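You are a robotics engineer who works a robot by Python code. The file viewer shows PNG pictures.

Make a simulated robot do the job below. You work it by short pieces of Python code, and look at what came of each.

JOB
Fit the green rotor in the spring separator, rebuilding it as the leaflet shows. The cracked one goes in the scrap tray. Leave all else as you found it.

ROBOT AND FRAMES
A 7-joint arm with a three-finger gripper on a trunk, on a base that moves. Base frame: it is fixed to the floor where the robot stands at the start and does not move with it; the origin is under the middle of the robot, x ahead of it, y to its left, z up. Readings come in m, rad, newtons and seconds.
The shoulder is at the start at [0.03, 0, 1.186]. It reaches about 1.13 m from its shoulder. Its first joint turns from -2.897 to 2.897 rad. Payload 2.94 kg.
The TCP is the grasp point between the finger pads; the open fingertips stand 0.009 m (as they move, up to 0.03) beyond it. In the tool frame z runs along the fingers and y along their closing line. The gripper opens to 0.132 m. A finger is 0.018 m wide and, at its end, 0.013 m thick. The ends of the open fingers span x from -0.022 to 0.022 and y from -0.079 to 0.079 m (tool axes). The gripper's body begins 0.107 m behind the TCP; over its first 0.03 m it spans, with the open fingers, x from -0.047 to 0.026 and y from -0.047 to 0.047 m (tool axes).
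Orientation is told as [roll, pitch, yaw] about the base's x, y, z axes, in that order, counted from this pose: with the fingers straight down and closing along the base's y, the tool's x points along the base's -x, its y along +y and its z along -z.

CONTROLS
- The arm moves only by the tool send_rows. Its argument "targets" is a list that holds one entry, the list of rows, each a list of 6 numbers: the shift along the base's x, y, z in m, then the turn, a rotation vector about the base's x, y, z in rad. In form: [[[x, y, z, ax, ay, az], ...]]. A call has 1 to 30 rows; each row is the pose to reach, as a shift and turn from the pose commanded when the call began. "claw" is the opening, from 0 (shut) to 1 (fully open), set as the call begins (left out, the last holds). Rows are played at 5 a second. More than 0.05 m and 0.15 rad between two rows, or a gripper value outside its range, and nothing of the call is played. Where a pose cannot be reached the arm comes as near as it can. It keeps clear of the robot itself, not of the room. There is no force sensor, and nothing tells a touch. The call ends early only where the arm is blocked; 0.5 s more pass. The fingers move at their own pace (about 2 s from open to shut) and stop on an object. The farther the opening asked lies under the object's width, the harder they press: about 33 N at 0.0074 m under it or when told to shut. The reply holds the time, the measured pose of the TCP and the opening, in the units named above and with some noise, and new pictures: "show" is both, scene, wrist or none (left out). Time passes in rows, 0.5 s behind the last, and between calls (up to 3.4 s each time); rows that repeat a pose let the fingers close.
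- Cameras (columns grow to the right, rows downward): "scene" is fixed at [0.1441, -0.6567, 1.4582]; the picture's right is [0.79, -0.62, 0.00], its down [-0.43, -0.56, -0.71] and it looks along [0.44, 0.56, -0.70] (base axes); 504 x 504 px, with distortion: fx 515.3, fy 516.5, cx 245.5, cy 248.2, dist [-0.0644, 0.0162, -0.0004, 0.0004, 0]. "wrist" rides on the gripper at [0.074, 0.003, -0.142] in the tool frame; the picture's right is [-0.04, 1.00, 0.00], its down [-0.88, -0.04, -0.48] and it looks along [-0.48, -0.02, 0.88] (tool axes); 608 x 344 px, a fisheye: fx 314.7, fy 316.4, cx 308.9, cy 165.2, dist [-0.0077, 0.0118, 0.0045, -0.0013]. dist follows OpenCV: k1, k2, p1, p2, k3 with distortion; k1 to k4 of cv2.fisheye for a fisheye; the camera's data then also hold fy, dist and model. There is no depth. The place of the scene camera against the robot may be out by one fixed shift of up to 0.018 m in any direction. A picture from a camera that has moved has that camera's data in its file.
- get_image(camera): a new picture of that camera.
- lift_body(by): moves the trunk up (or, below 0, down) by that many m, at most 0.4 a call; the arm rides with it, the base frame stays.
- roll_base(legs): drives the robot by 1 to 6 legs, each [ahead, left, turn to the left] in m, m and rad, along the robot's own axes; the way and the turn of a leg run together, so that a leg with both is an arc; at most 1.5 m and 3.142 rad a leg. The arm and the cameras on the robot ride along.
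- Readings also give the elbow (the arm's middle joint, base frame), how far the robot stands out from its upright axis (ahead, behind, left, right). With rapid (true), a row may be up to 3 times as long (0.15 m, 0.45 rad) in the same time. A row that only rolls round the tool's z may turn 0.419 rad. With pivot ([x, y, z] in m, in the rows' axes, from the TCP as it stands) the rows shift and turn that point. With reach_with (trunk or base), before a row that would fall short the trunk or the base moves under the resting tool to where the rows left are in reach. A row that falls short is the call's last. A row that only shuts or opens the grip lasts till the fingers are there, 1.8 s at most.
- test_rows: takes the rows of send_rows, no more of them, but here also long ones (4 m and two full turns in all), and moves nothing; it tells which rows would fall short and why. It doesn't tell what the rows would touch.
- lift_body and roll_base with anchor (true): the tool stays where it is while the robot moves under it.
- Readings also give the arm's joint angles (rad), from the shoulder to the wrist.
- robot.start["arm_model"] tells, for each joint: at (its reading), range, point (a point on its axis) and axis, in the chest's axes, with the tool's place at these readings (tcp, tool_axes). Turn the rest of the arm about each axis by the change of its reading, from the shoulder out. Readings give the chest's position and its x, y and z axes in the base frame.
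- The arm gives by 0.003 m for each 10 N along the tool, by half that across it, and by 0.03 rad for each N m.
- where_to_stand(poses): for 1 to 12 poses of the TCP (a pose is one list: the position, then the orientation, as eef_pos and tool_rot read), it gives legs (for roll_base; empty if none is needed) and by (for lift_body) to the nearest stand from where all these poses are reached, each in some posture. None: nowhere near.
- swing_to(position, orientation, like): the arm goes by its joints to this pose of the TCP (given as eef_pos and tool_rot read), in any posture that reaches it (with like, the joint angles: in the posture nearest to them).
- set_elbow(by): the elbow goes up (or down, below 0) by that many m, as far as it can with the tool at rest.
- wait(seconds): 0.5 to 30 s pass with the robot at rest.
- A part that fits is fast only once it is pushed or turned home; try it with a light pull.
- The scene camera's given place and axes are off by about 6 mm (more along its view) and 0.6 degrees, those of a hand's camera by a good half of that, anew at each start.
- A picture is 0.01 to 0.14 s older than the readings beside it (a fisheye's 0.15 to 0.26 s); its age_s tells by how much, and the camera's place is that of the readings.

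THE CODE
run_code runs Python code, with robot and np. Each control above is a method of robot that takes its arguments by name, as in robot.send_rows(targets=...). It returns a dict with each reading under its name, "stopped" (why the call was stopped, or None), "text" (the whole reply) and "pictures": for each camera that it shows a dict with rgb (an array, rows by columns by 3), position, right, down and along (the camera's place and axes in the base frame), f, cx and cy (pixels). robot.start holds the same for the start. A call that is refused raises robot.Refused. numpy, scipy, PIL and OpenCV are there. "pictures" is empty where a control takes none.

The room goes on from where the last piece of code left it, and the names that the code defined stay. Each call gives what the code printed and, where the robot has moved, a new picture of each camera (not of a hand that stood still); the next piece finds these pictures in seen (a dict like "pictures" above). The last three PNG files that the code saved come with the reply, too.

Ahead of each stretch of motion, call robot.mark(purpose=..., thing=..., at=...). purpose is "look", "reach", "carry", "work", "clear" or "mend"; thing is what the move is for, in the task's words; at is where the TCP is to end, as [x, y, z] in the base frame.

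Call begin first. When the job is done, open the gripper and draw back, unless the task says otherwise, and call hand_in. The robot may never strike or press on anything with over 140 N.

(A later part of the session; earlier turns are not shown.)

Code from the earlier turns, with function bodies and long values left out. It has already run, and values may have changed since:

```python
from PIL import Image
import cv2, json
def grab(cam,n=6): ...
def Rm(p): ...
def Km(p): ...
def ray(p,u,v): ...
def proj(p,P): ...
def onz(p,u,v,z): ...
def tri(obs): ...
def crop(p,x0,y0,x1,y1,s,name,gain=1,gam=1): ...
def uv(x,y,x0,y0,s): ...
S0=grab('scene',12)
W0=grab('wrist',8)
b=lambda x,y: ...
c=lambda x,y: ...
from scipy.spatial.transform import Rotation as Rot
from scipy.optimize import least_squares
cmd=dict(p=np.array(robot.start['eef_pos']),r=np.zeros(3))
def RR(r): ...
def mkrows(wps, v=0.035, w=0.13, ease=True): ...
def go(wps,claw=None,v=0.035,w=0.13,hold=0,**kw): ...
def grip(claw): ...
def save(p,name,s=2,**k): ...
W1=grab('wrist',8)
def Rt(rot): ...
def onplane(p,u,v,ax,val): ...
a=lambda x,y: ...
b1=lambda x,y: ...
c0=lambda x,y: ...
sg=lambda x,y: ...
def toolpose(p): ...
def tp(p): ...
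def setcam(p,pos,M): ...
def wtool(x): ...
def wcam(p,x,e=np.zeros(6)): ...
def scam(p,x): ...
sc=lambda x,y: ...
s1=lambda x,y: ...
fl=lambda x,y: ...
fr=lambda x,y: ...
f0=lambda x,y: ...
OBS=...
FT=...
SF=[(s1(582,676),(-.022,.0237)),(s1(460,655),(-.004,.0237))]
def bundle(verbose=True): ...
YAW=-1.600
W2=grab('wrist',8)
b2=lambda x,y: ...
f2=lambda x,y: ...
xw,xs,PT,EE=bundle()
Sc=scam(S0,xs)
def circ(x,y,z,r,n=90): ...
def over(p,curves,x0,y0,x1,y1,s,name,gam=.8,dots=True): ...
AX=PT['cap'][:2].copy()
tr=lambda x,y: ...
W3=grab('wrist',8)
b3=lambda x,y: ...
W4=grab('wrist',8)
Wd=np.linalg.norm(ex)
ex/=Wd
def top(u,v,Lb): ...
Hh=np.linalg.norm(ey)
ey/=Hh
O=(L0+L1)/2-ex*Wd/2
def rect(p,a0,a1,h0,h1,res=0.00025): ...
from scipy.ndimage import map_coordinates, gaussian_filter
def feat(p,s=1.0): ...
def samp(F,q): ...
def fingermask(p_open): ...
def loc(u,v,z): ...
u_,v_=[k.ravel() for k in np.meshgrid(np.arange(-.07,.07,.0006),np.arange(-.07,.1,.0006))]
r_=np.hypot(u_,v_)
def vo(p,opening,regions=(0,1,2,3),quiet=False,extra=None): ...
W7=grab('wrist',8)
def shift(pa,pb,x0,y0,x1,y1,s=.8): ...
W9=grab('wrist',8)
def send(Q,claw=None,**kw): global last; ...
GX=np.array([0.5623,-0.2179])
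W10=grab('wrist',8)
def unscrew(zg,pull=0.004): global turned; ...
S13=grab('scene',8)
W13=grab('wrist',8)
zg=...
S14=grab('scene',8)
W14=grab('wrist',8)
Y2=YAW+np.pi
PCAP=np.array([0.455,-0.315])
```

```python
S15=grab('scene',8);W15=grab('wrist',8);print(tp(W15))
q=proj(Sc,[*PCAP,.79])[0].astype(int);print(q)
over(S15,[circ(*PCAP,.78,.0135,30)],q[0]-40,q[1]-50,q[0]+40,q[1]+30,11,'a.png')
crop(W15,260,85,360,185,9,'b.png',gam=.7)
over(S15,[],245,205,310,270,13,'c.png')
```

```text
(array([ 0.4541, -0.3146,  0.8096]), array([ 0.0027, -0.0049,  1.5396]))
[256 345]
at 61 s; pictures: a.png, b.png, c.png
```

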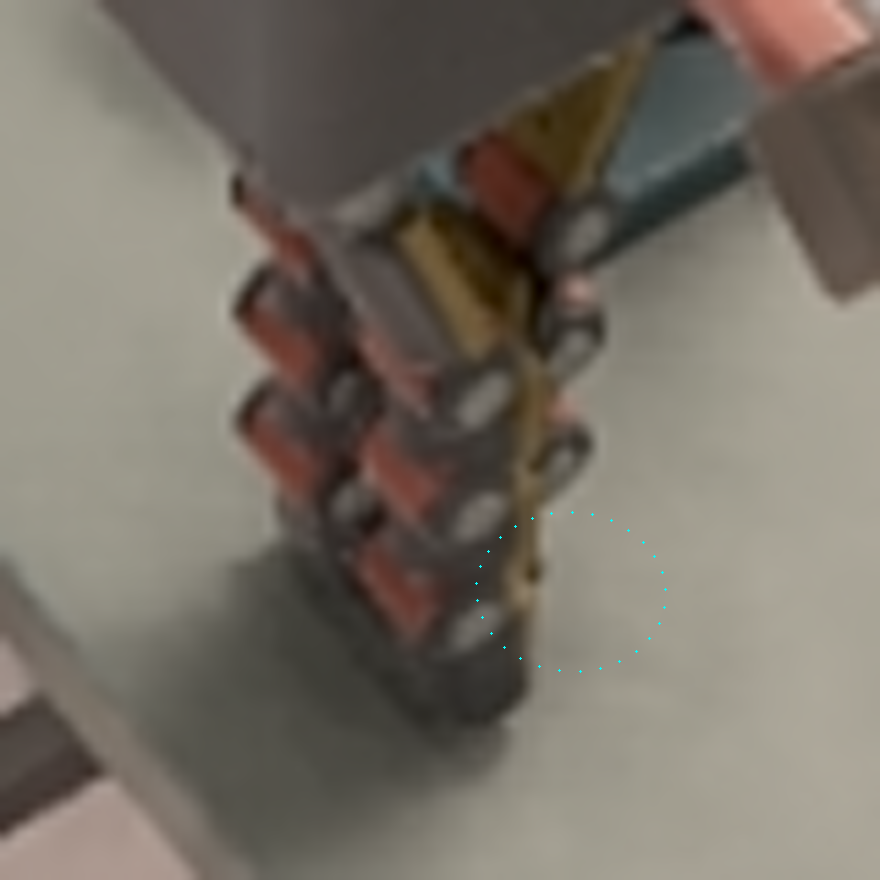

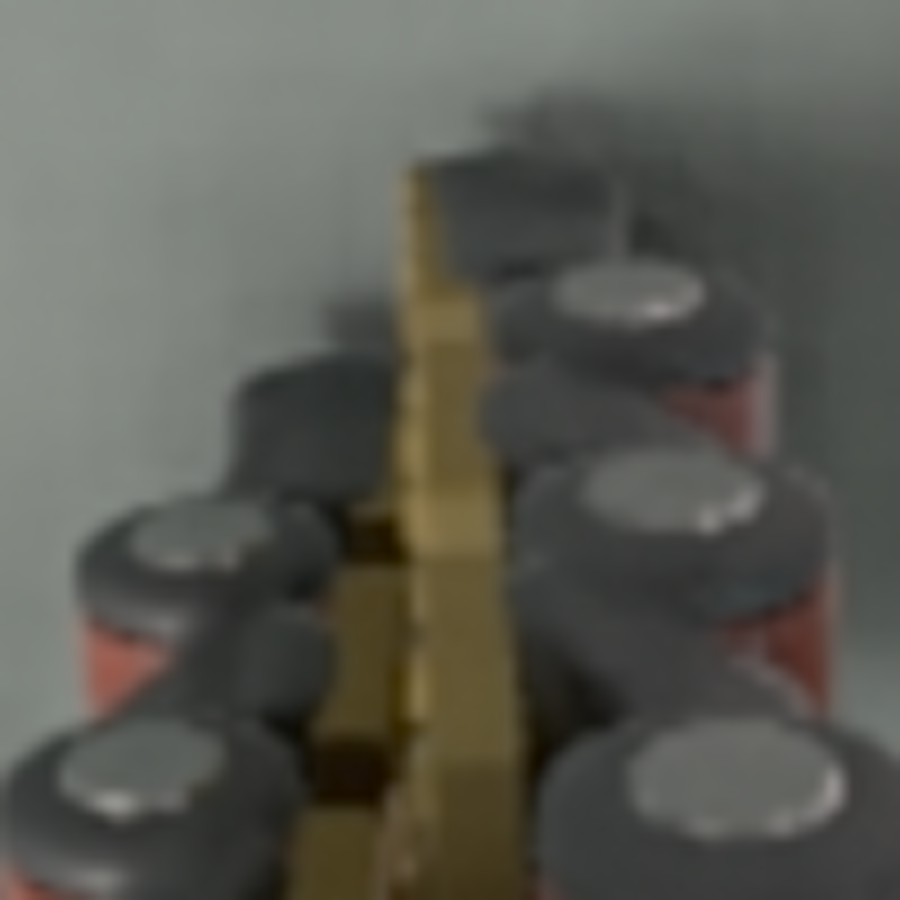

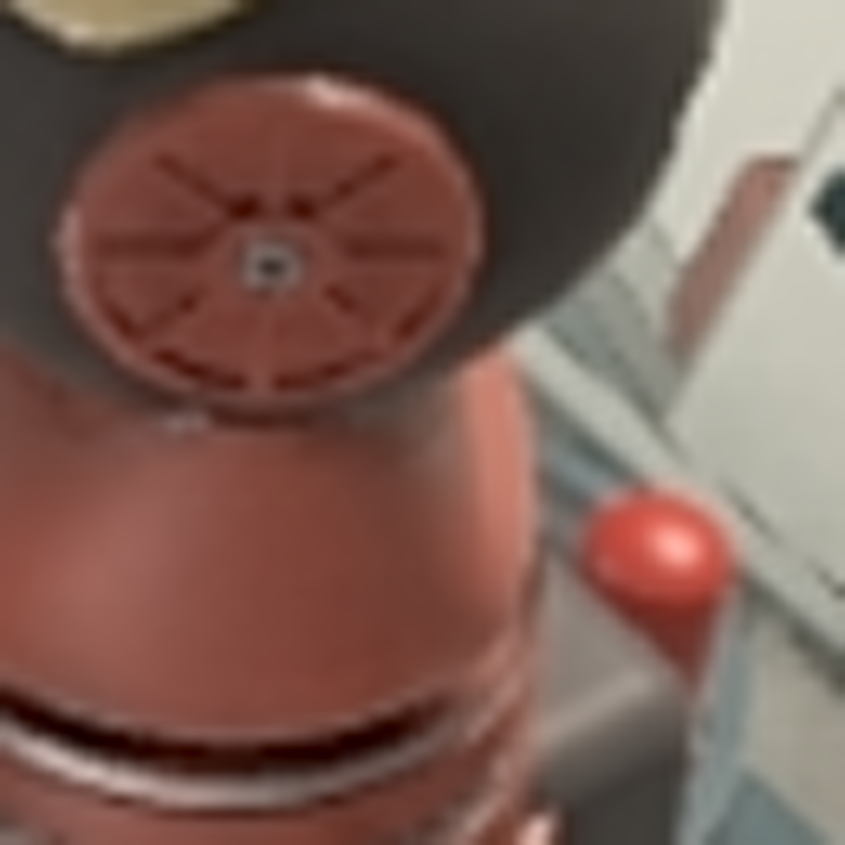

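```python
C15=wcam(W15,xw)
mod=[(.899,.0135),(.871,.015),(.856,.018),(.840,.053)]
over(C15,[circ(*AX,z,r,60) for z,r in mod],60,200,260,344,6,'a.png',gam=.7)
crop(W15,100,235,190,325,11,'b.png',gam=.7)
for z in(.856,.87,.9): print(onz(C15,141,286,z))
crop(S15,200,200,340,340,7,'c.png')
```

```text
[ 0.5488 -0.2686  0.856 ]
[ 0.5341 -0.2861  0.87  ]
[ 0.5024 -0.3235  0.9   ]
at 61 s; pictures: a.png, b.png, c.png
```

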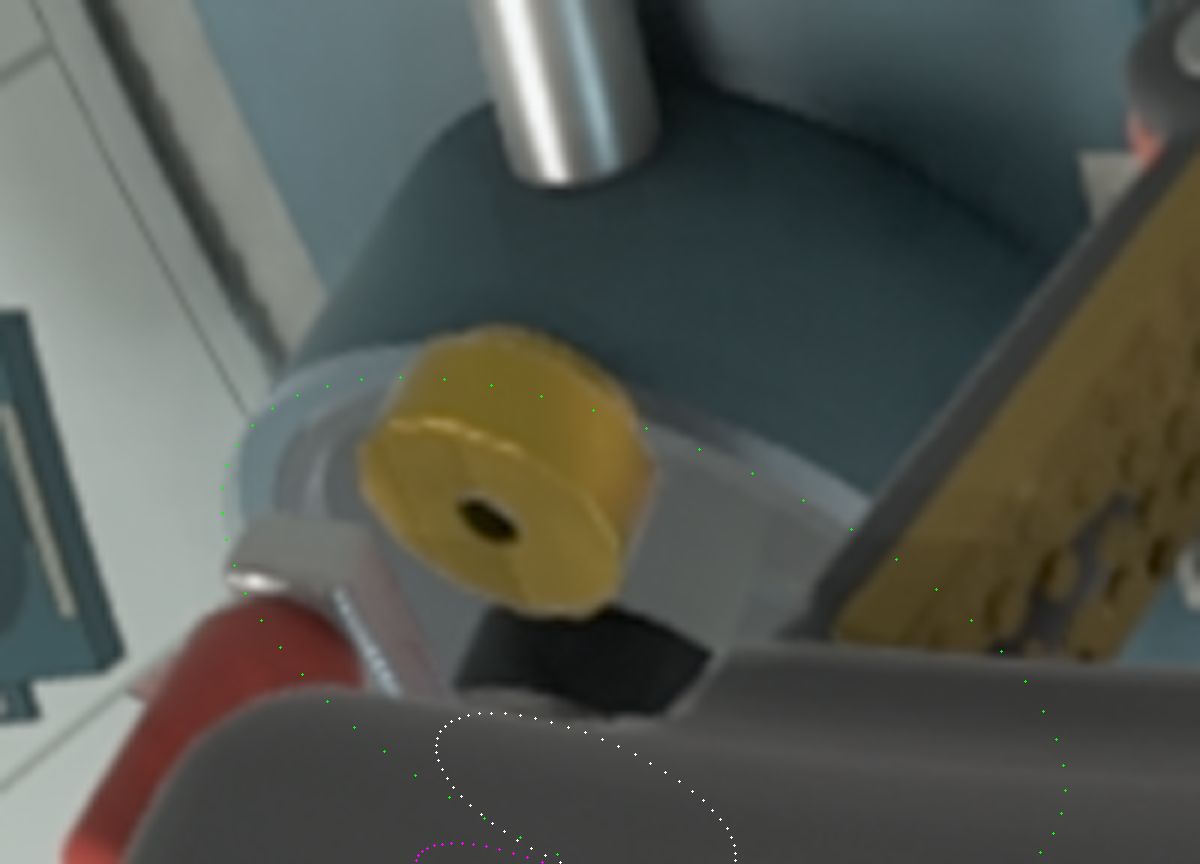

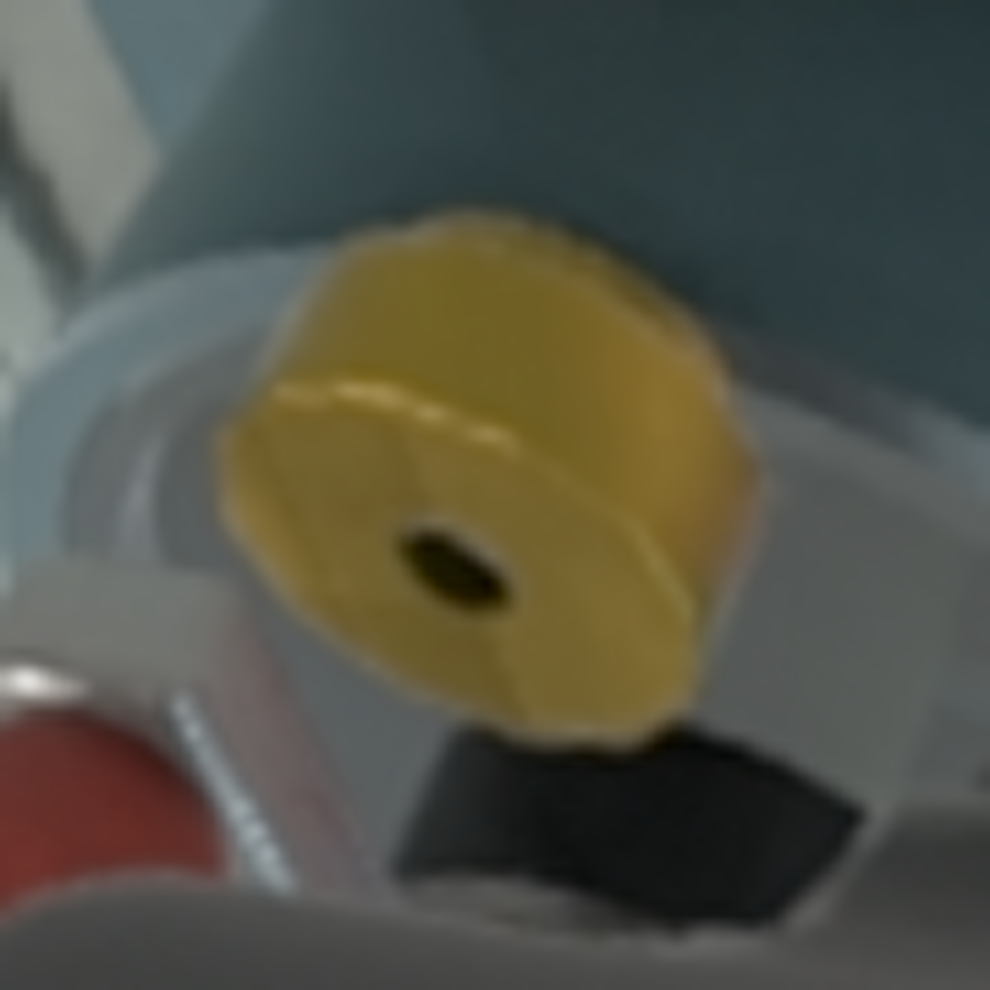

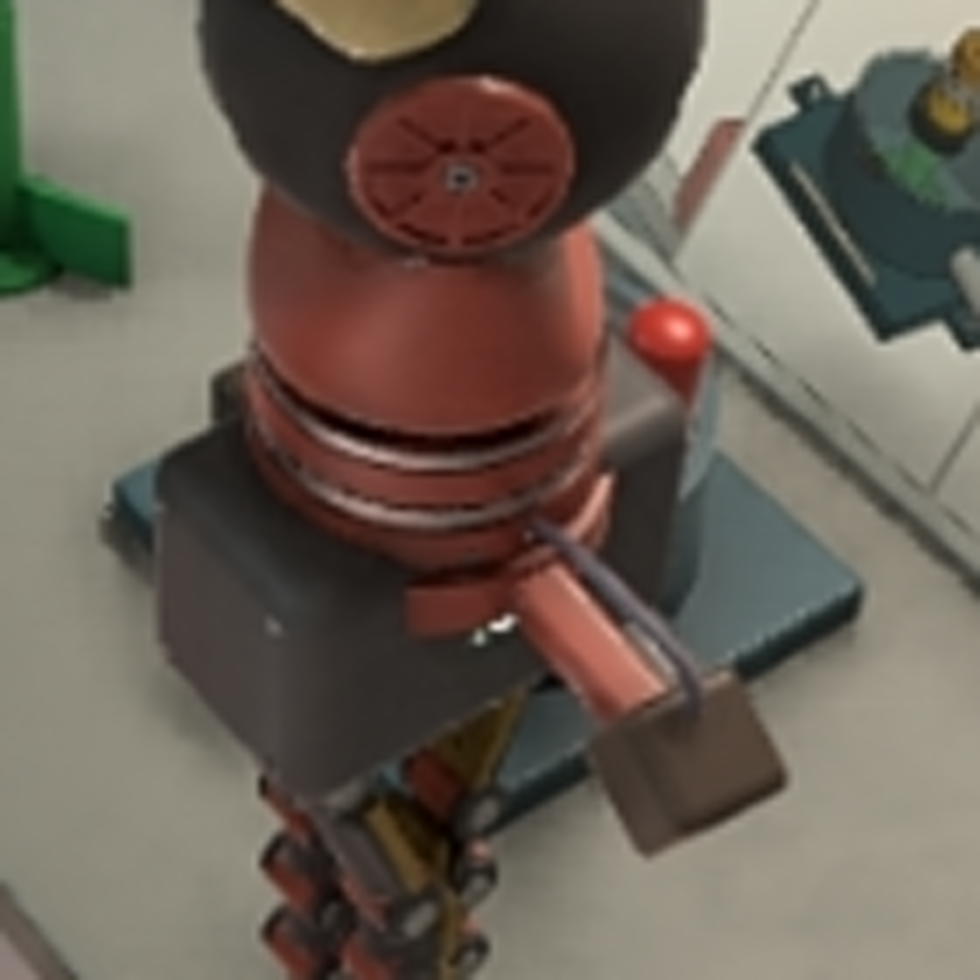

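```python
save(W10,'a.png',2);save(W13,'b.png',2);save(W15,'c.png',2)
# automatic matches on the leaflet
VV={'W0':W0,'W1':W1,'W2':W2,'W4':W4,'W7':W7,'W9':W9,'W13':W13,'W15':W15,'W10':W10}
OP={'W0':.132,'W1':.0474,'W2':.0474,'W4':0,'W7':.0263,'W9':.0263,'W13':.0263,'W15':0,'W10':.034}
RS=.0005
def rectg(p,mask=None):
    aa,hh=np.meshgrid(np.arange(0,Wd,RS),np.arange(0,Hh,RS))
    P=O+aa.reshape(-1,1)*ex+hh.reshape(-1,1)*ey;q=proj(p,P).astype('float32')
    g=np.log(np.asarray(p['rgb'],'float32').mean(2)+10)
    I=cv2.remap(g,q[:,0].reshape(aa.shape),q[:,1].reshape(aa.shape),cv2.INTER_CUBIC)
    m=np.ones(g.shape,'float32') if mask is None else (1-cv2.dilate(mask,np.ones((5,5),'uint8'))).astype('float32')
    M=cv2.remap(m,q[:,0].reshape(aa.shape),q[:,1].reshape(aa.shape),cv2.INTER_LINEAR)>.99
    return (gaussian_filter(I,1.5)-gaussian_filter(I,8)).astype('float32'),M
IS,_=rectg(Sc);RV={k:rectg(wcam(p,xw),fingermask(OP[k])) for k,p in VV.items()}
LO={};h=28;sr=14
for j in range(50,IS.shape[0]-90,55):
  for i in range(50,IS.shape[1]-45,55):
    T=IS[j-h:j+h+1,i-h:i+h+1];gy,gx=np.gradient(T);ev=np.linalg.eigvalsh([[np.sum(gx*gx),np.sum(gx*gy)],[np.sum(gx*gy),np.sum(gy*gy)]])
    if ev[0]<.25: continue
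    ob=[('S',tuple(proj(Sc,O+i*RS*ex+j*RS*ey)[0]))]
    for k,(I,M) in RV.items():
        sl=np.s_[j-h-sr:j+h+sr+1,i-h-sr:i+h+sr+1]
        if M[sl].shape!=(2*(h+sr)+1,)*2 or not M[j-h-5:j+h+5,i-h-5:i+h+5].all(): continue
        N=cv2.matchTemplate(I[sl],T,cv2.TM_CCOEFF_NORMED);y,x=np.unravel_index(N.argmax(),N.shape)
        if N[y,x]<.88 or min(x,y)==0 or max(x,y)==2*sr: continue
        dx=.5*(N[y,x-1]-N[y,x+1])/(N[y,x-1]-2*N[y,x]+N[y,x+1]);dy=.5*(N[y-1,x]-N[y+1,x])/(N[y-1,x]-2*N[y,x]+N[y+1,x])
        ob.append((k,tuple(proj(wcam(VV[k],xw),O+(i+x+dx-sr)*RS*ex+(j+y+dy-sr)*RS*ey)[0])))
    if len(ob)>2: LO[f'L{i}_{j}']=ob
from collections import Counter
print(len(LO),Counter(k for o in LO.values() for k,_ in o))
```

```text
32 Counter({'S': 32, 'W4': 19, 'W2': 18, 'W9': 15, 'W7': 8, 'W0': 6, 'W15': 3, 'W1': 2, 'W13': 1})
at 61 s; pictures: a.png, b.png, c.png
```

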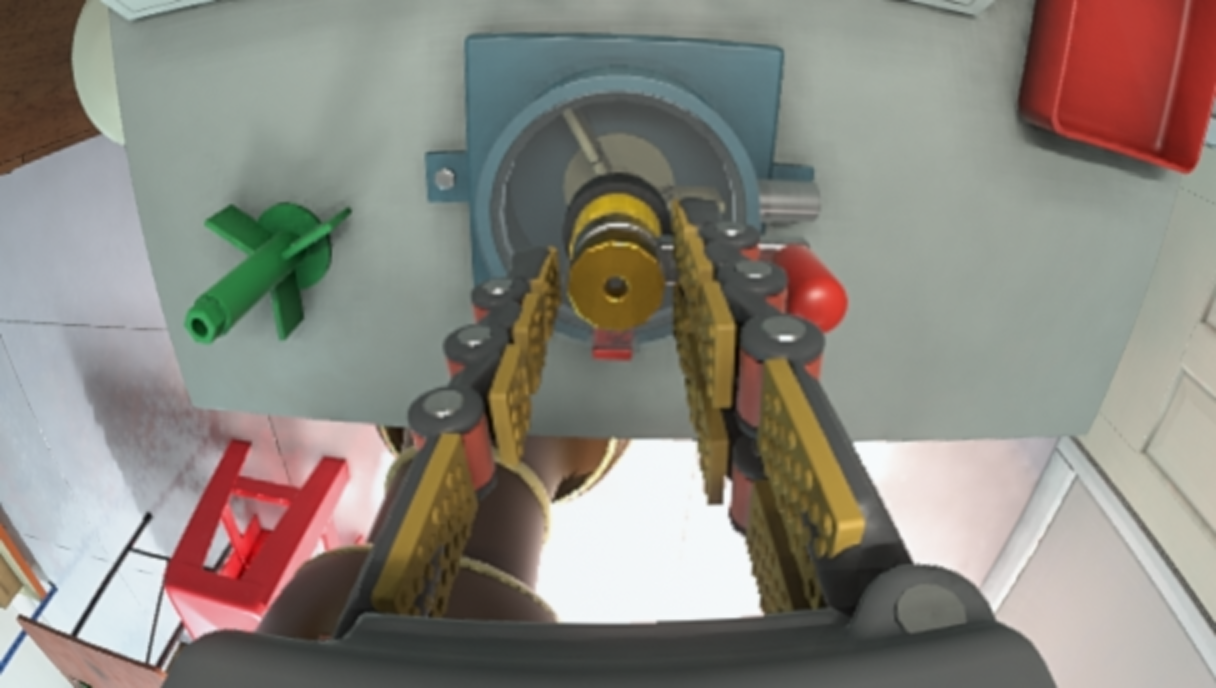

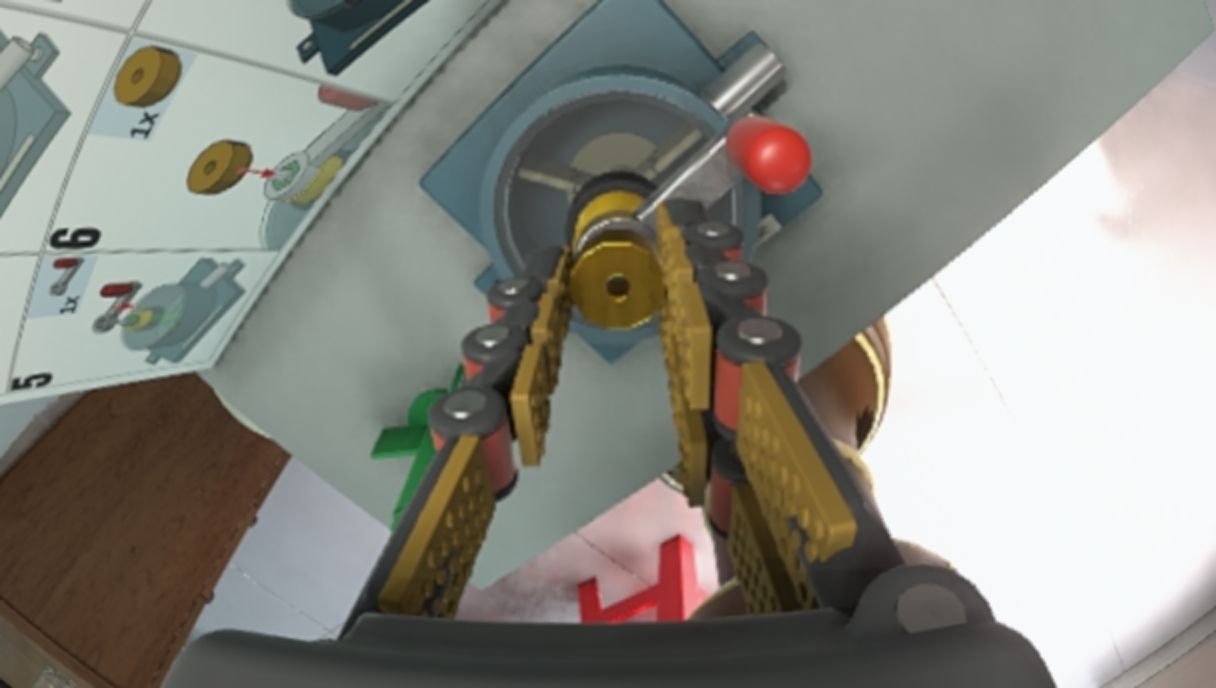

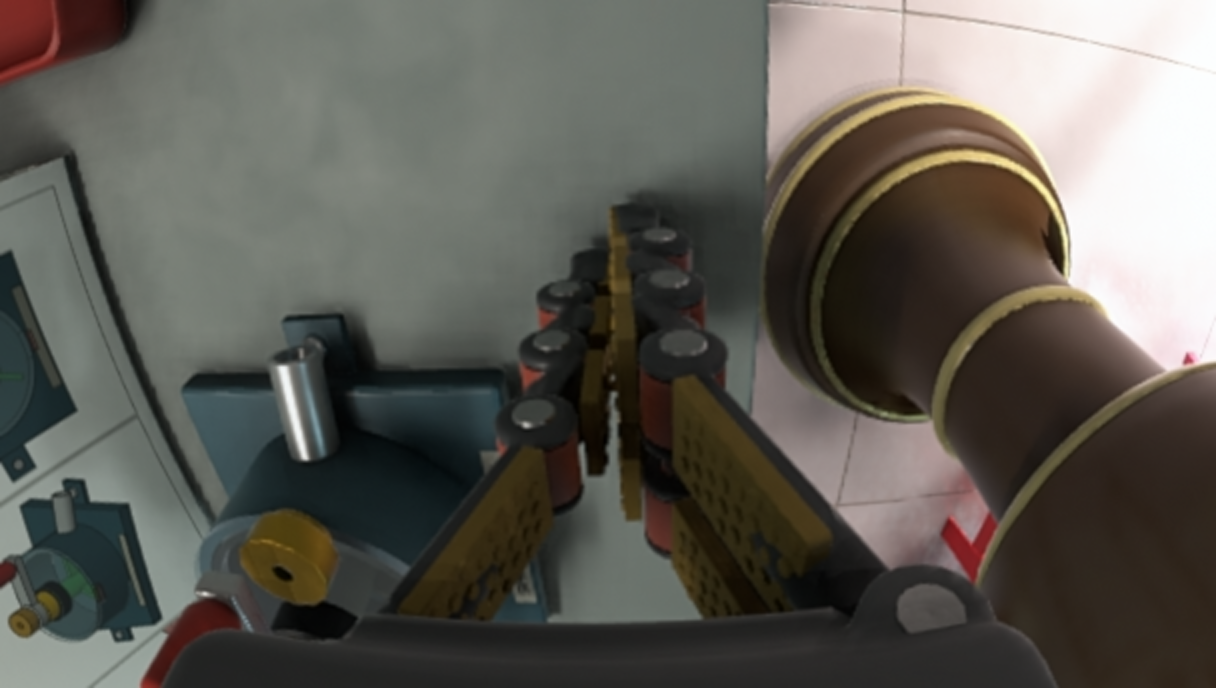

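```python
V=dict(VV);V['W3']=W3
OBS.update(LO)
OBS['cap']+=[('W3',b3(472,521)),('W7',uv(468,560,280,110,16))]
OBS['screw']+=[('W10',f2(444,179)),('W7',(371.3,24.0))]
OBS['green']+=[('W10',f2(199,326))]
OBS['c3']+=[('W10',f2(468,37)),('W13',f2(421,183))]
OBS['c1']+=[('W13',f2(611,361))]
OBS['c4']=[('S',sc(1060,662)),('W10',f2(782,48)),('W15',f2(183,390))]
OBS['c2']+=[('W13',f2(821,191))]
OBS['ear']+=[('W10',f2(428,201))]
OBS['leafR']+=[('W15',f2(63,157)),('W10',f2(978,14))]
OBS['leafL']+=[('W10',f2(132,18)),('W13',f2(214,367))]
OBS['ear2']=[('S',sc(922,900)),('W15',f2(284,320)),('W10',f2(812,165)),('W13',f2(752,31))]
OBS['lab2']+=[('W13',f2(781,228))]
del OBS['handle']
import time;t0=time.time()
def bundle2():
    names=list(OBS);vn=list(V)
    X0=np.array([tri([(Sc if k=='S' else wcam(V[k],xw),*q) for k,q in OBS[n]])[0] for n in names])
    by={k:([],[]) for k in vn+['S']}
    for i,n in enumerate(names):
        for k,q in OBS[n]: by[k][0].append(i);by[k][1].append(q)
    FP=np.array([[x_,y_,np.nan if z_ is None else z_] for q,x_,y_,z_ in FT]);FQ=np.array([f[0] for f in FT])
    def unpack(x): return x[:6],x[6:12],x[12],x[13:13+6*len(vn)].reshape(-1,6),x[13+6*len(vn):].reshape(-1,3)
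    def res(x,pr=False):
        xw,xs,zt_,E,X=unpack(x);C={k:wcam(V[k],xw,E[i]) for i,k in enumerate(vn)};C['S']=scam(S0,xs);o=[]
        for k,(ii,qq) in by.items():
            r=proj(C[k],X[ii])-np.array(qq);o.append(r.ravel()/.5)
            if pr: print(k,len(ii),np.sqrt((r**2).mean()).round(2),[(names[i],rr.round(1).tolist()) for i,rr in zip(ii,r) if abs(rr).max()>1])
        F=FP.copy();F[np.isnan(F)]=zt_;r=proj(wtool(xw),F)-FQ;o.append(r.ravel()/.8)
        if pr: print('FT',r.round(1).tolist())
        t,R=toolpose(W1);R=Rot.from_rotvec(E[1,3:]).as_matrix()@R;t=t+E[1,:3]
        o.append((proj(C['S'],[t+R@[x_,y_,zt_] for q,(x_,y_) in SF])-[s[0] for s in SF]).ravel()/.7)
        o+=[xw[:3]/.0025,xw[3:]/.005,xs[:3]/.01,xs[3:]/.008,(E/([.0007]*3+[.0017]*3)).ravel(),[(zt_-.029)/.002]]
        return np.concatenate(o)
    s=least_squares(res,np.r_[xw,xs,.029,np.zeros(6*len(vn)),X0.ravel()],x_scale=.001,loss='soft_l1',max_nfev=30)
    res(s.x,True);xw_,xs_,zt_,E,X=unpack(s.x);print('xw',xw_,'xs',xs_,'tip',zt_);print(E*1e3)
    for n,P in zip(names,X):
        if n[0]!='L': print(n,P)
    return xw_,xs_,dict(zip(names,X)),dict(zip(vn,E))
xwN,xsN,PTN,EEN=bundle2();print(time.time()-t0)
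```

```text
W0 16 0.18 []
W1 10 0.38 [('leafR', [-0.4, 1.2])]
W2 22 0.16 []
W4 19 0.08 []
W7 10 0.2 []
W9 15 0.08 []
W13 7 0.29 []
W15 6 0.16 []
W10 8 0.25 []
W3 1 0.09 []
S 45 0.24 [('c2', [1.0, 0.0])]
FT [[-0.1, -0.8], [-0.1, -0.2], [-0.2, -0.8], [0.0, 1.2], [-0.3, -0.0], [0.5, 1.4], [-0.2, 0.0], [-0.2, -0.1], [-0.2, -0.4], [0.3, 0.1], [0.1, 0.4]]
xw [ 0.0001  0.003  -0.0013  0.0102 -0.0009  0.0057] xs [ 0.0136 -0.0001 -0.0073 -0.0089 -0.0066 -0.0008] tip 0.02937470061284849
[[ -0.5095  -0.0083  -0.9947   1.7064   1.3211  -0.7089]
 [ -0.2967   0.0569  -0.172   -0.6636   0.2176   0.1657]
 [ -0.3133  -0.6566   0.2767  -0.1883   0.392    0.4186]
 [  1.2404   0.2376   0.7669   0.2689  -1.0806  -0.019 ]
 [  0.6552   0.3645  -0.3541   0.1628  -0.4381 -33.5505]
 [ -0.0735   0.0484   0.2031   0.1214   0.2127   0.4101]
 [ -0.0692  -0.6121  -0.4486  -0.2532   0.1692 -49.4997]
 [  0.2193  -0.2687   1.3175  -0.1773  -0.9531   0.0344]
 [ -1.5714   0.9097  -0.1104   2.5213   0.5491  11.8136]
 [  0.5166  -0.0091  -0.0163  -0.0009  -0.0449   0.0014]]
cap [ 0.5616 -0.2183  0.8978]
screw [ 0.5643 -0.1382  0.7858]
green [ 0.5323 -0.0469  0.8685]
c1 [ 0.5002 -0.1497  0.7887]
c2 [ 0.4962 -0.2826  0.7896]
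lab1 [ 0.4989 -0.1737  0.7922]
lab2 [ 0.4965 -0.2576  0.7923]
ear [ 0.5533 -0.1283  0.7821]
bl1 [ 0.49   -0.0431  0.8049]
leafL [0.6663 0.0342 0.7833]
leafR [ 0.6517 -0.3837  0.7833]
tabl [0.4239 0.0683 0.7733]
c3 [ 0.6285 -0.1545  0.7893]
c4 [ 0.6237 -0.2868  0.7897]
ear2 [ 0.5705 -0.3075  0.78  ]
17.771268844604492
at 61 s; pictures: none, as the robot has not moved
```

```python
xw,xs,PT,EE=xwN,xsN,PTN,EEN;Sc=scam(S0,xs);WT=wtool(xw);AX=PT['cap'][:2].copy()
GX=np.array([0.5625,-0.2179])
robot.mark(purpose='reach',thing='crank',at=[*GX,0.902])
go([[0.458,-0.31,0.86],[0.49,-0.265,0.945],[0.54,-0.225,0.955],[*GX,0.94]],claw=0.32,v=[0.03,0.035,0.03,0.02],hold=1)
S16=grab('scene',8);W16=grab('wrist',10);print(tp(W16))
save(W16,'a.png');crop(W16,255,30,375,160,8,'b.png',gam=.7);crop(S16,235,200,315,290,11,'c.png',gam=.8)
```

```text
t 63.3 cmd [ 0.5625 -0.2179  0.94  ] [0.     0.     1.5416] | meas [0.5616, -0.2177, 0.9423] [-0.001, -0.002, 1.535] open 0.0415 | d(mm) [-0.9  0.2  2.3] stopped None
(array([ 0.562 , -0.2189,  0.9431]), array([-0.0026, -0.0001,  1.5395]))
at 63 s; pictures: scene, wrist, a.png, b.png, c.png
```

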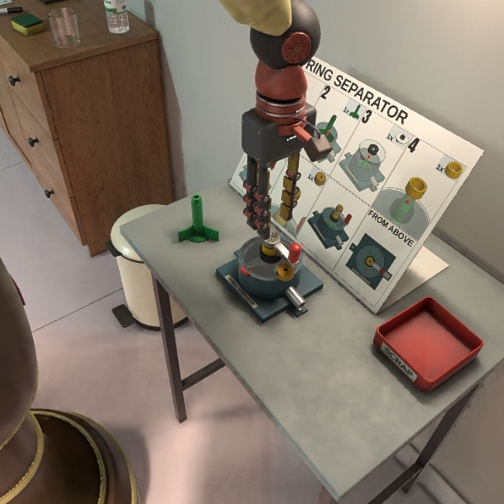

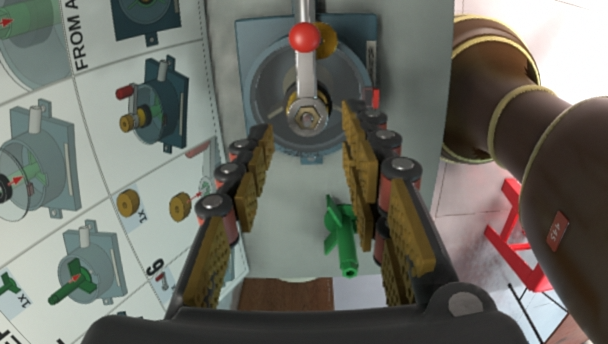

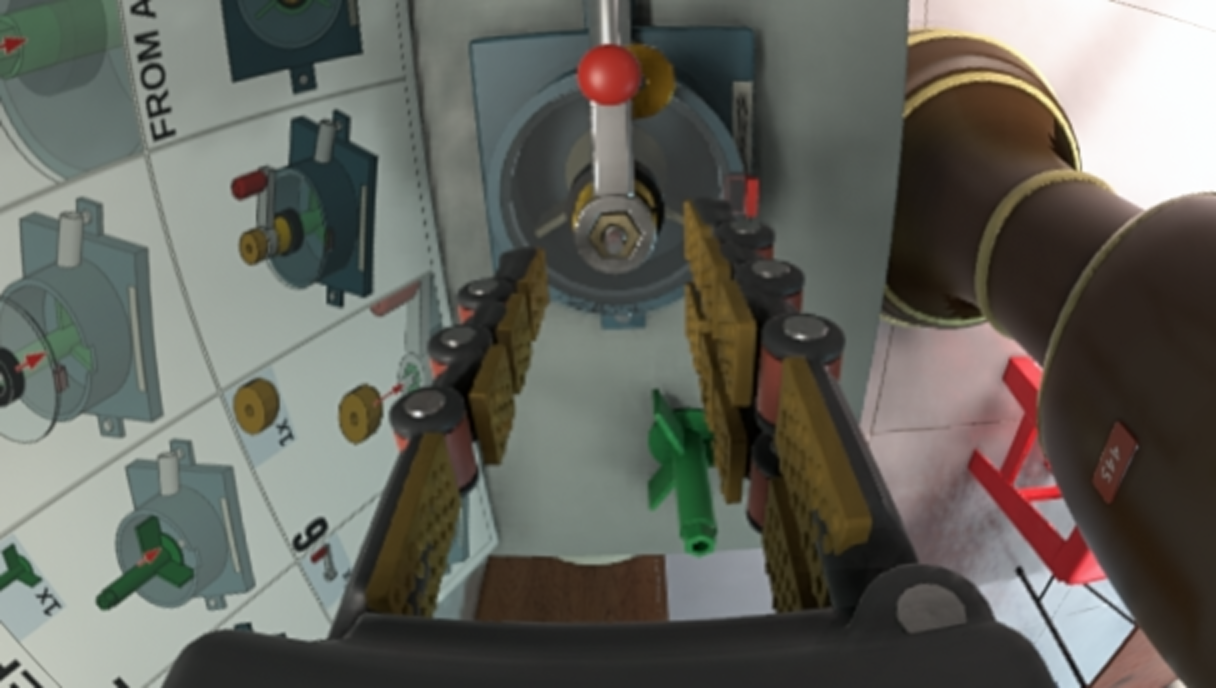

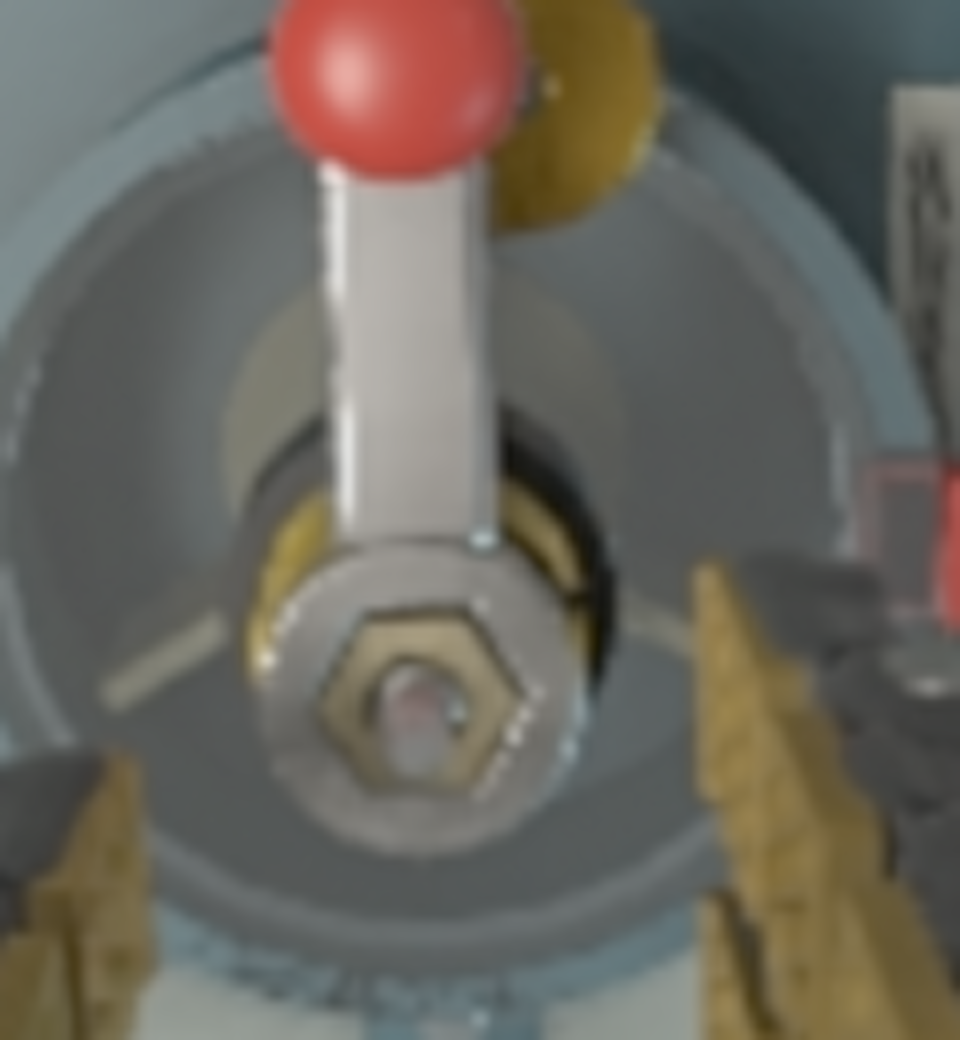

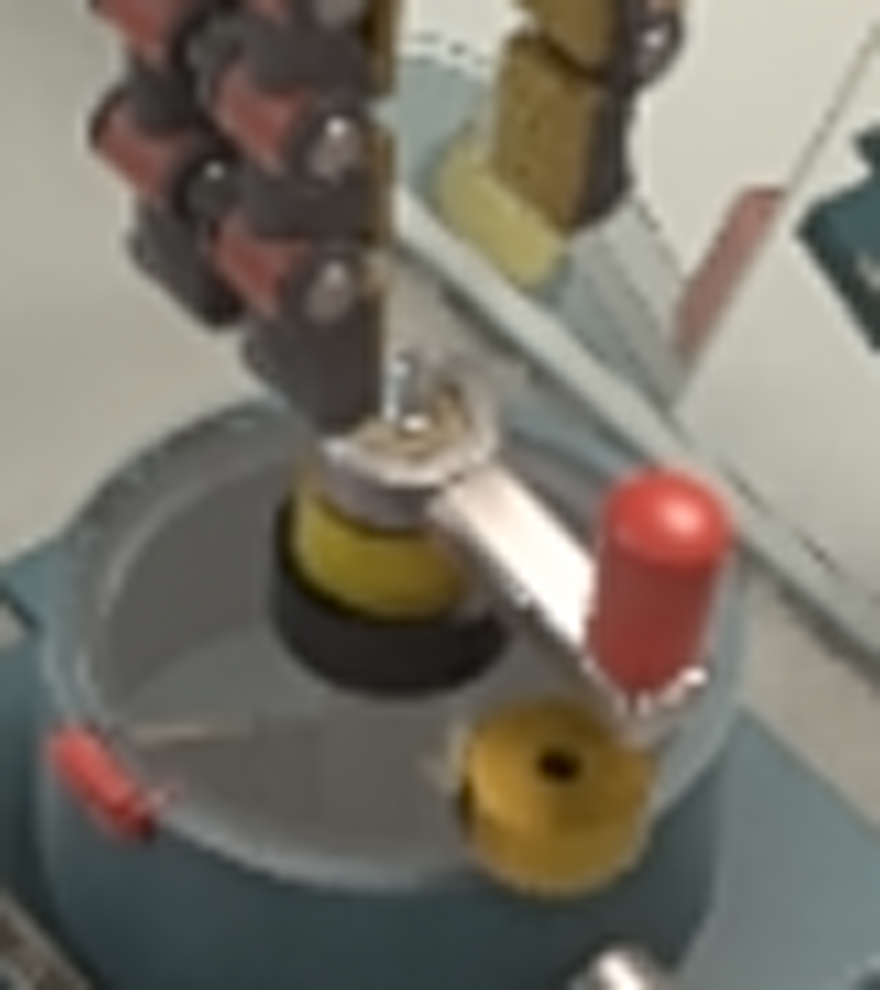

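```python
print(last['text'])
def leafmatch(p,op):
    I,M=rectg(wcam(p,xw),fingermask(op));out=[]
    global IS
    for n in LO:
        i,j=map(int,n[1:].split('_'));T=IS[j-h:j+h+1,i-h:i+h+1];sl=np.s_[j-h-sr:j+h+sr+1,i-h-sr:i+h+sr+1]
        if not M[j-h-5:j+h+5,i-h-5:i+h+5].all(): continue
        N=cv2.matchTemplate(I[sl],T,cv2.TM_CCOEFF_NORMED);y,x=np.unravel_index(N.argmax(),N.shape)
        if N[y,x]<.85 or min(x,y)==0 or max(x,y)==2*sr: continue
        dx=.5*(N[y,x-1]-N[y,x+1])/(N[y,x-1]-2*N[y,x]+N[y,x+1]);dy=.5*(N[y-1,x]-N[y+1,x])/(N[y-1,x]-2*N[y,x]+N[y+1,x])
        out.append((n,tuple(proj(wcam(p,xw),O+(i+x+dx-sr)*RS*ex+(j+y+dy-sr)*RS*ey)[0])))
    return out
lm=leafmatch(W16,.0415);print(len(lm))
V['W16']=W16
for n,q in lm+[('c4',f2(472,44)),('c2',f2(756,29)),('lab2',f2(753,81)),('green',f2(698,546)),('leafL',f2(497,543))]: OBS[n]=OBS[n]+[('W16',q)]
xw,xs,PT,EE=bundle2();Sc=scam(S0,xs);WT=wtool(xw);AX=PT['cap'][:2].copy()
C16=wcam(W16,xw,EE['W16'])
mod=[(.896,.0025),(.8824,.013),(.8705,.015),(.8555,.018),(.8395,.053)]
over(C16,[circ(*AX,z,r,60) for z,r in mod],240,20,380,165,7,'a.png',gam=.7)
t,R=toolpose(W16);print(t+EE['W16'][:3])
```

```text
clock: 63.3
eef_pos: [0.5616, -0.2177, 0.9423]
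tool_rot: [-0.001, -0.002, 1.535]
opening: 0.0415
joint angles: [0.393, 0.391, 0.449, 1.634, 0.003, 0.663, -1.934]
elbow: [0.2898, -0.1052, 1.5135]
joints allow a turn about the tool's z of: [4.887, -1.047]
trunk travel left (down, up): [-0.25, 0.29]
robot x, y, heading: [0.0013, -0.002, -0.005]
stands out: [0.625, 0.27, 0.271, 0.314]
chest position: [0.005, -0.0011, 1.185]
chest axes: [[1.0, 0.0, -0.0048], [0.0, 1.0, 0.0008], [0.0048, -0.0008, 1.0]]
17
W0 16 0.21 []
W1 10 0.38 [('leafR', [-0.6, 1.1])]
W2 22 0.17 []
W4 19 0.08 []
W7 10 0.19 []
W9 15 0.07 []
W13 7 0.4 []
W15 6 0.12 []
W10 8 0.34 []
W3 1 0.1 []
W16 22 0.52 [('c2', [-3.0, 0.1])]
S 45 0.25 [('leafR', [-1.1, 0.4]), ('tabl', [-1.1, 0.2])]
FT [[-0.1, -0.8], [-0.1, -0.2], [-0.3, -0.8], [-0.0, 1.2], [-0.4, 0.0], [0.4, 1.4], [-0.2, -0.0], [-0.3, -0.1], [-0.3, -0.5], [0.3, 0.1], [0.0, 0.4]]
xw [ 0.0002  0.0028 -0.0012  0.0092 -0.0015  0.0056] xs [ 0.0118  0.0007 -0.0074 -0.0099 -0.0086 -0.0019] tip 0.029382590542443708
[[ -0.5819   0.0357  -0.536    1.2432   1.5642  -1.0367]
 [ -0.2626   0.0171  -0.1138  -0.7185   0.1774  -0.2535]
 [ -0.2438  -0.7207   0.4174  -0.2274   0.4072   0.4335]
 [  1.3736   0.1553   0.7966   0.1517  -1.1583  -0.0286]
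 [  0.7165   0.2285  -0.3691   0.0536  -0.4152 -34.1474]
 [  0.2733  -0.0785   0.3696   0.1497  -0.1544   0.0905]
 [  0.0693  -0.8507  -0.0948  -0.4245   0.0358 -51.2053]
 [  0.2655  -0.4101   1.6642  -0.1561  -1.0661  -0.182 ]
 [ -1.4095   0.8961  -0.2792   2.4421   0.4238   9.92  ]
 [  0.5741  -0.0948   0.022   -0.0103  -0.0482   0.0013]
 [ -1.4093   1.1109  -1.462    0.49     0.7229   1.4853]]
cap [ 0.5617 -0.2185  0.8978]
screw [ 0.5646 -0.1384  0.7856]
green [ 0.5328 -0.0471  0.8679]
c1 [ 0.5003 -0.1498  0.7888]
c2 [ 0.4955 -0.2828  0.7897]
lab1 [ 0.4991 -0.1739  0.792 ]
lab2 [ 0.496  -0.2581  0.7924]
ear [ 0.5536 -0.1285  0.7819]
bl1 [ 0.4902 -0.0432  0.8046]
leafL [0.667  0.0341 0.7833]
leafR [ 0.6515 -0.3838  0.7835]
tabl [0.424  0.0683 0.7728]
c3 [ 0.6286 -0.1548  0.7892]
c4 [ 0.6236 -0.2869  0.7899]
ear2 [ 0.5704 -0.3077  0.7803]
[ 0.5606 -0.2178  0.9417]
at 63 s; pictures: a.png
```

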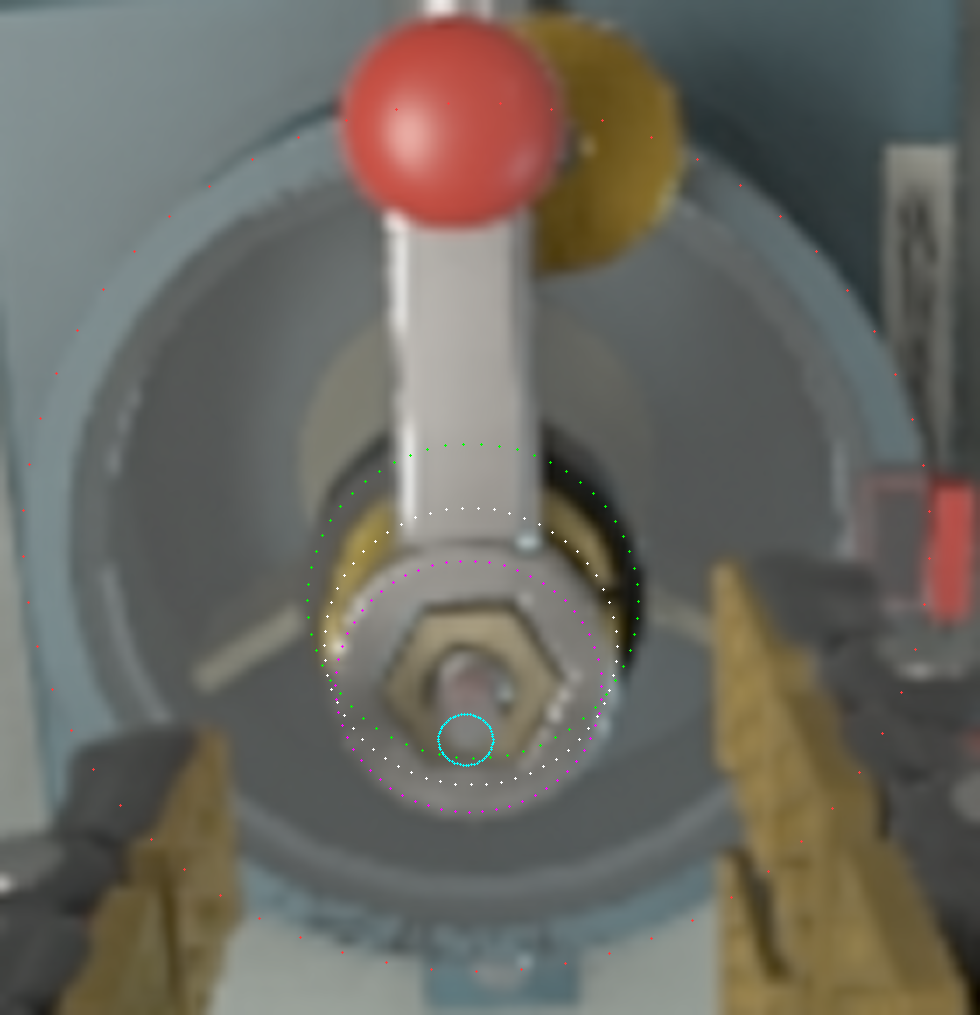

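```python
LP=np.array([PT[n] for n in LO]);LC=LP.mean(0);LN=np.linalg.svd(LP-LC)[2][2];print(np.abs((LP-LC)@LN).max(),LN)
def onleaf(P): return P-np.outer((P-LC)@LN,LN)
def make_ref(p,C,op,skip=None):
    F=feat(p);m=fingermask(op)
    if skip is not None: m=m|skip
    aa,hh=np.meshgrid(np.arange(.02,.41,.002),np.arange(.005,.25,.002));regs=[onleaf(O+aa.reshape(-1,1)*ex+hh.reshape(-1,1)*ey)]
    k=(((abs(v_)>.061)&(abs(v_)<.069)&(abs(u_)>.025)&(abs(u_)<.068))|((abs(u_)>.060)&(abs(u_)<.069)&(abs(v_)>.03)&(abs(v_)<.068)));regs.append(loc(u_[k],v_[k],.7905))
    k=(abs(u_)<.006)&(v_>.073)&(v_<.084);regs.append(loc(u_[k],v_[k],.785))
    k=(r_>.0515)&(r_<.056)&((abs(v_)>.014)|(u_>0))&((abs(u_)>.028)|(v_>0));regs.append(loc(u_[k],v_[k],.8395))
    out=[]
    for P in regs:
        q=proj(C,P);k=(q[:,0]>3)&(q[:,0]<604)&(q[:,1]>2)&(q[:,1]<340);P=P[k];q=q[k]
        k=m[np.round(q[:,1]).astype(int),np.round(q[:,0]).astype(int)]==0;out.append((P[k],samp(F,q[k])))
    return out
REF=make_ref(W16,C16,.0415);print([len(r[0]) for r in REF]);vo(W16,.0415,(0,1,3))
robot.mark(purpose='reach',thing='crank',at=[*GX,0.9015])
GX=np.array([0.5630,-0.2183])
go([[*GX,0.9015]],v=0.013,hold=1)
W17=grab('wrist',8);S17=grab('scene',8);t,R,C=vo(W17,.0415,(0,1,3))
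over(C,[circ(*AX,z,r,60) for z,r in mod],250,70,370,190,8,'a.png',gam=.7);crop(S17,235,200,315,290,11,'c.png',gam=.8)
```

```text
0.0012654336580098602 [ 0.8653 -0.032  -0.5002]
[9539, 3704, 360, 2008]
VO tcp [ 0.5606 -0.2178  0.9416] rpy [-0.0019 -0.0005  1.5409] tip [ 0.5606 -0.2178  0.9176] e [-1.4179  1.1206 -1.4669  0.4273  0.6539  1.4361] cost 0.0
t 64.4 cmd [ 0.563  -0.2183  0.9015] [0.     0.     1.5416] | meas [0.5613, -0.2184, 0.9016] [-0.001, -0.004, 1.535] open 0.0415 | d(mm) [-1.7 -0.1  0.1] stopped None
VO tcp [ 0.5615 -0.2188  0.9027] rpy [-0.0039 -0.0012  1.5394] tip [ 0.5616 -0.2188  0.8787] e [ 0.281  -0.1588  0.4216 -0.9238 -2.1204  0.4074] cost 0.0893
at 64 s; pictures: scene, wrist, a.png, c.png
```

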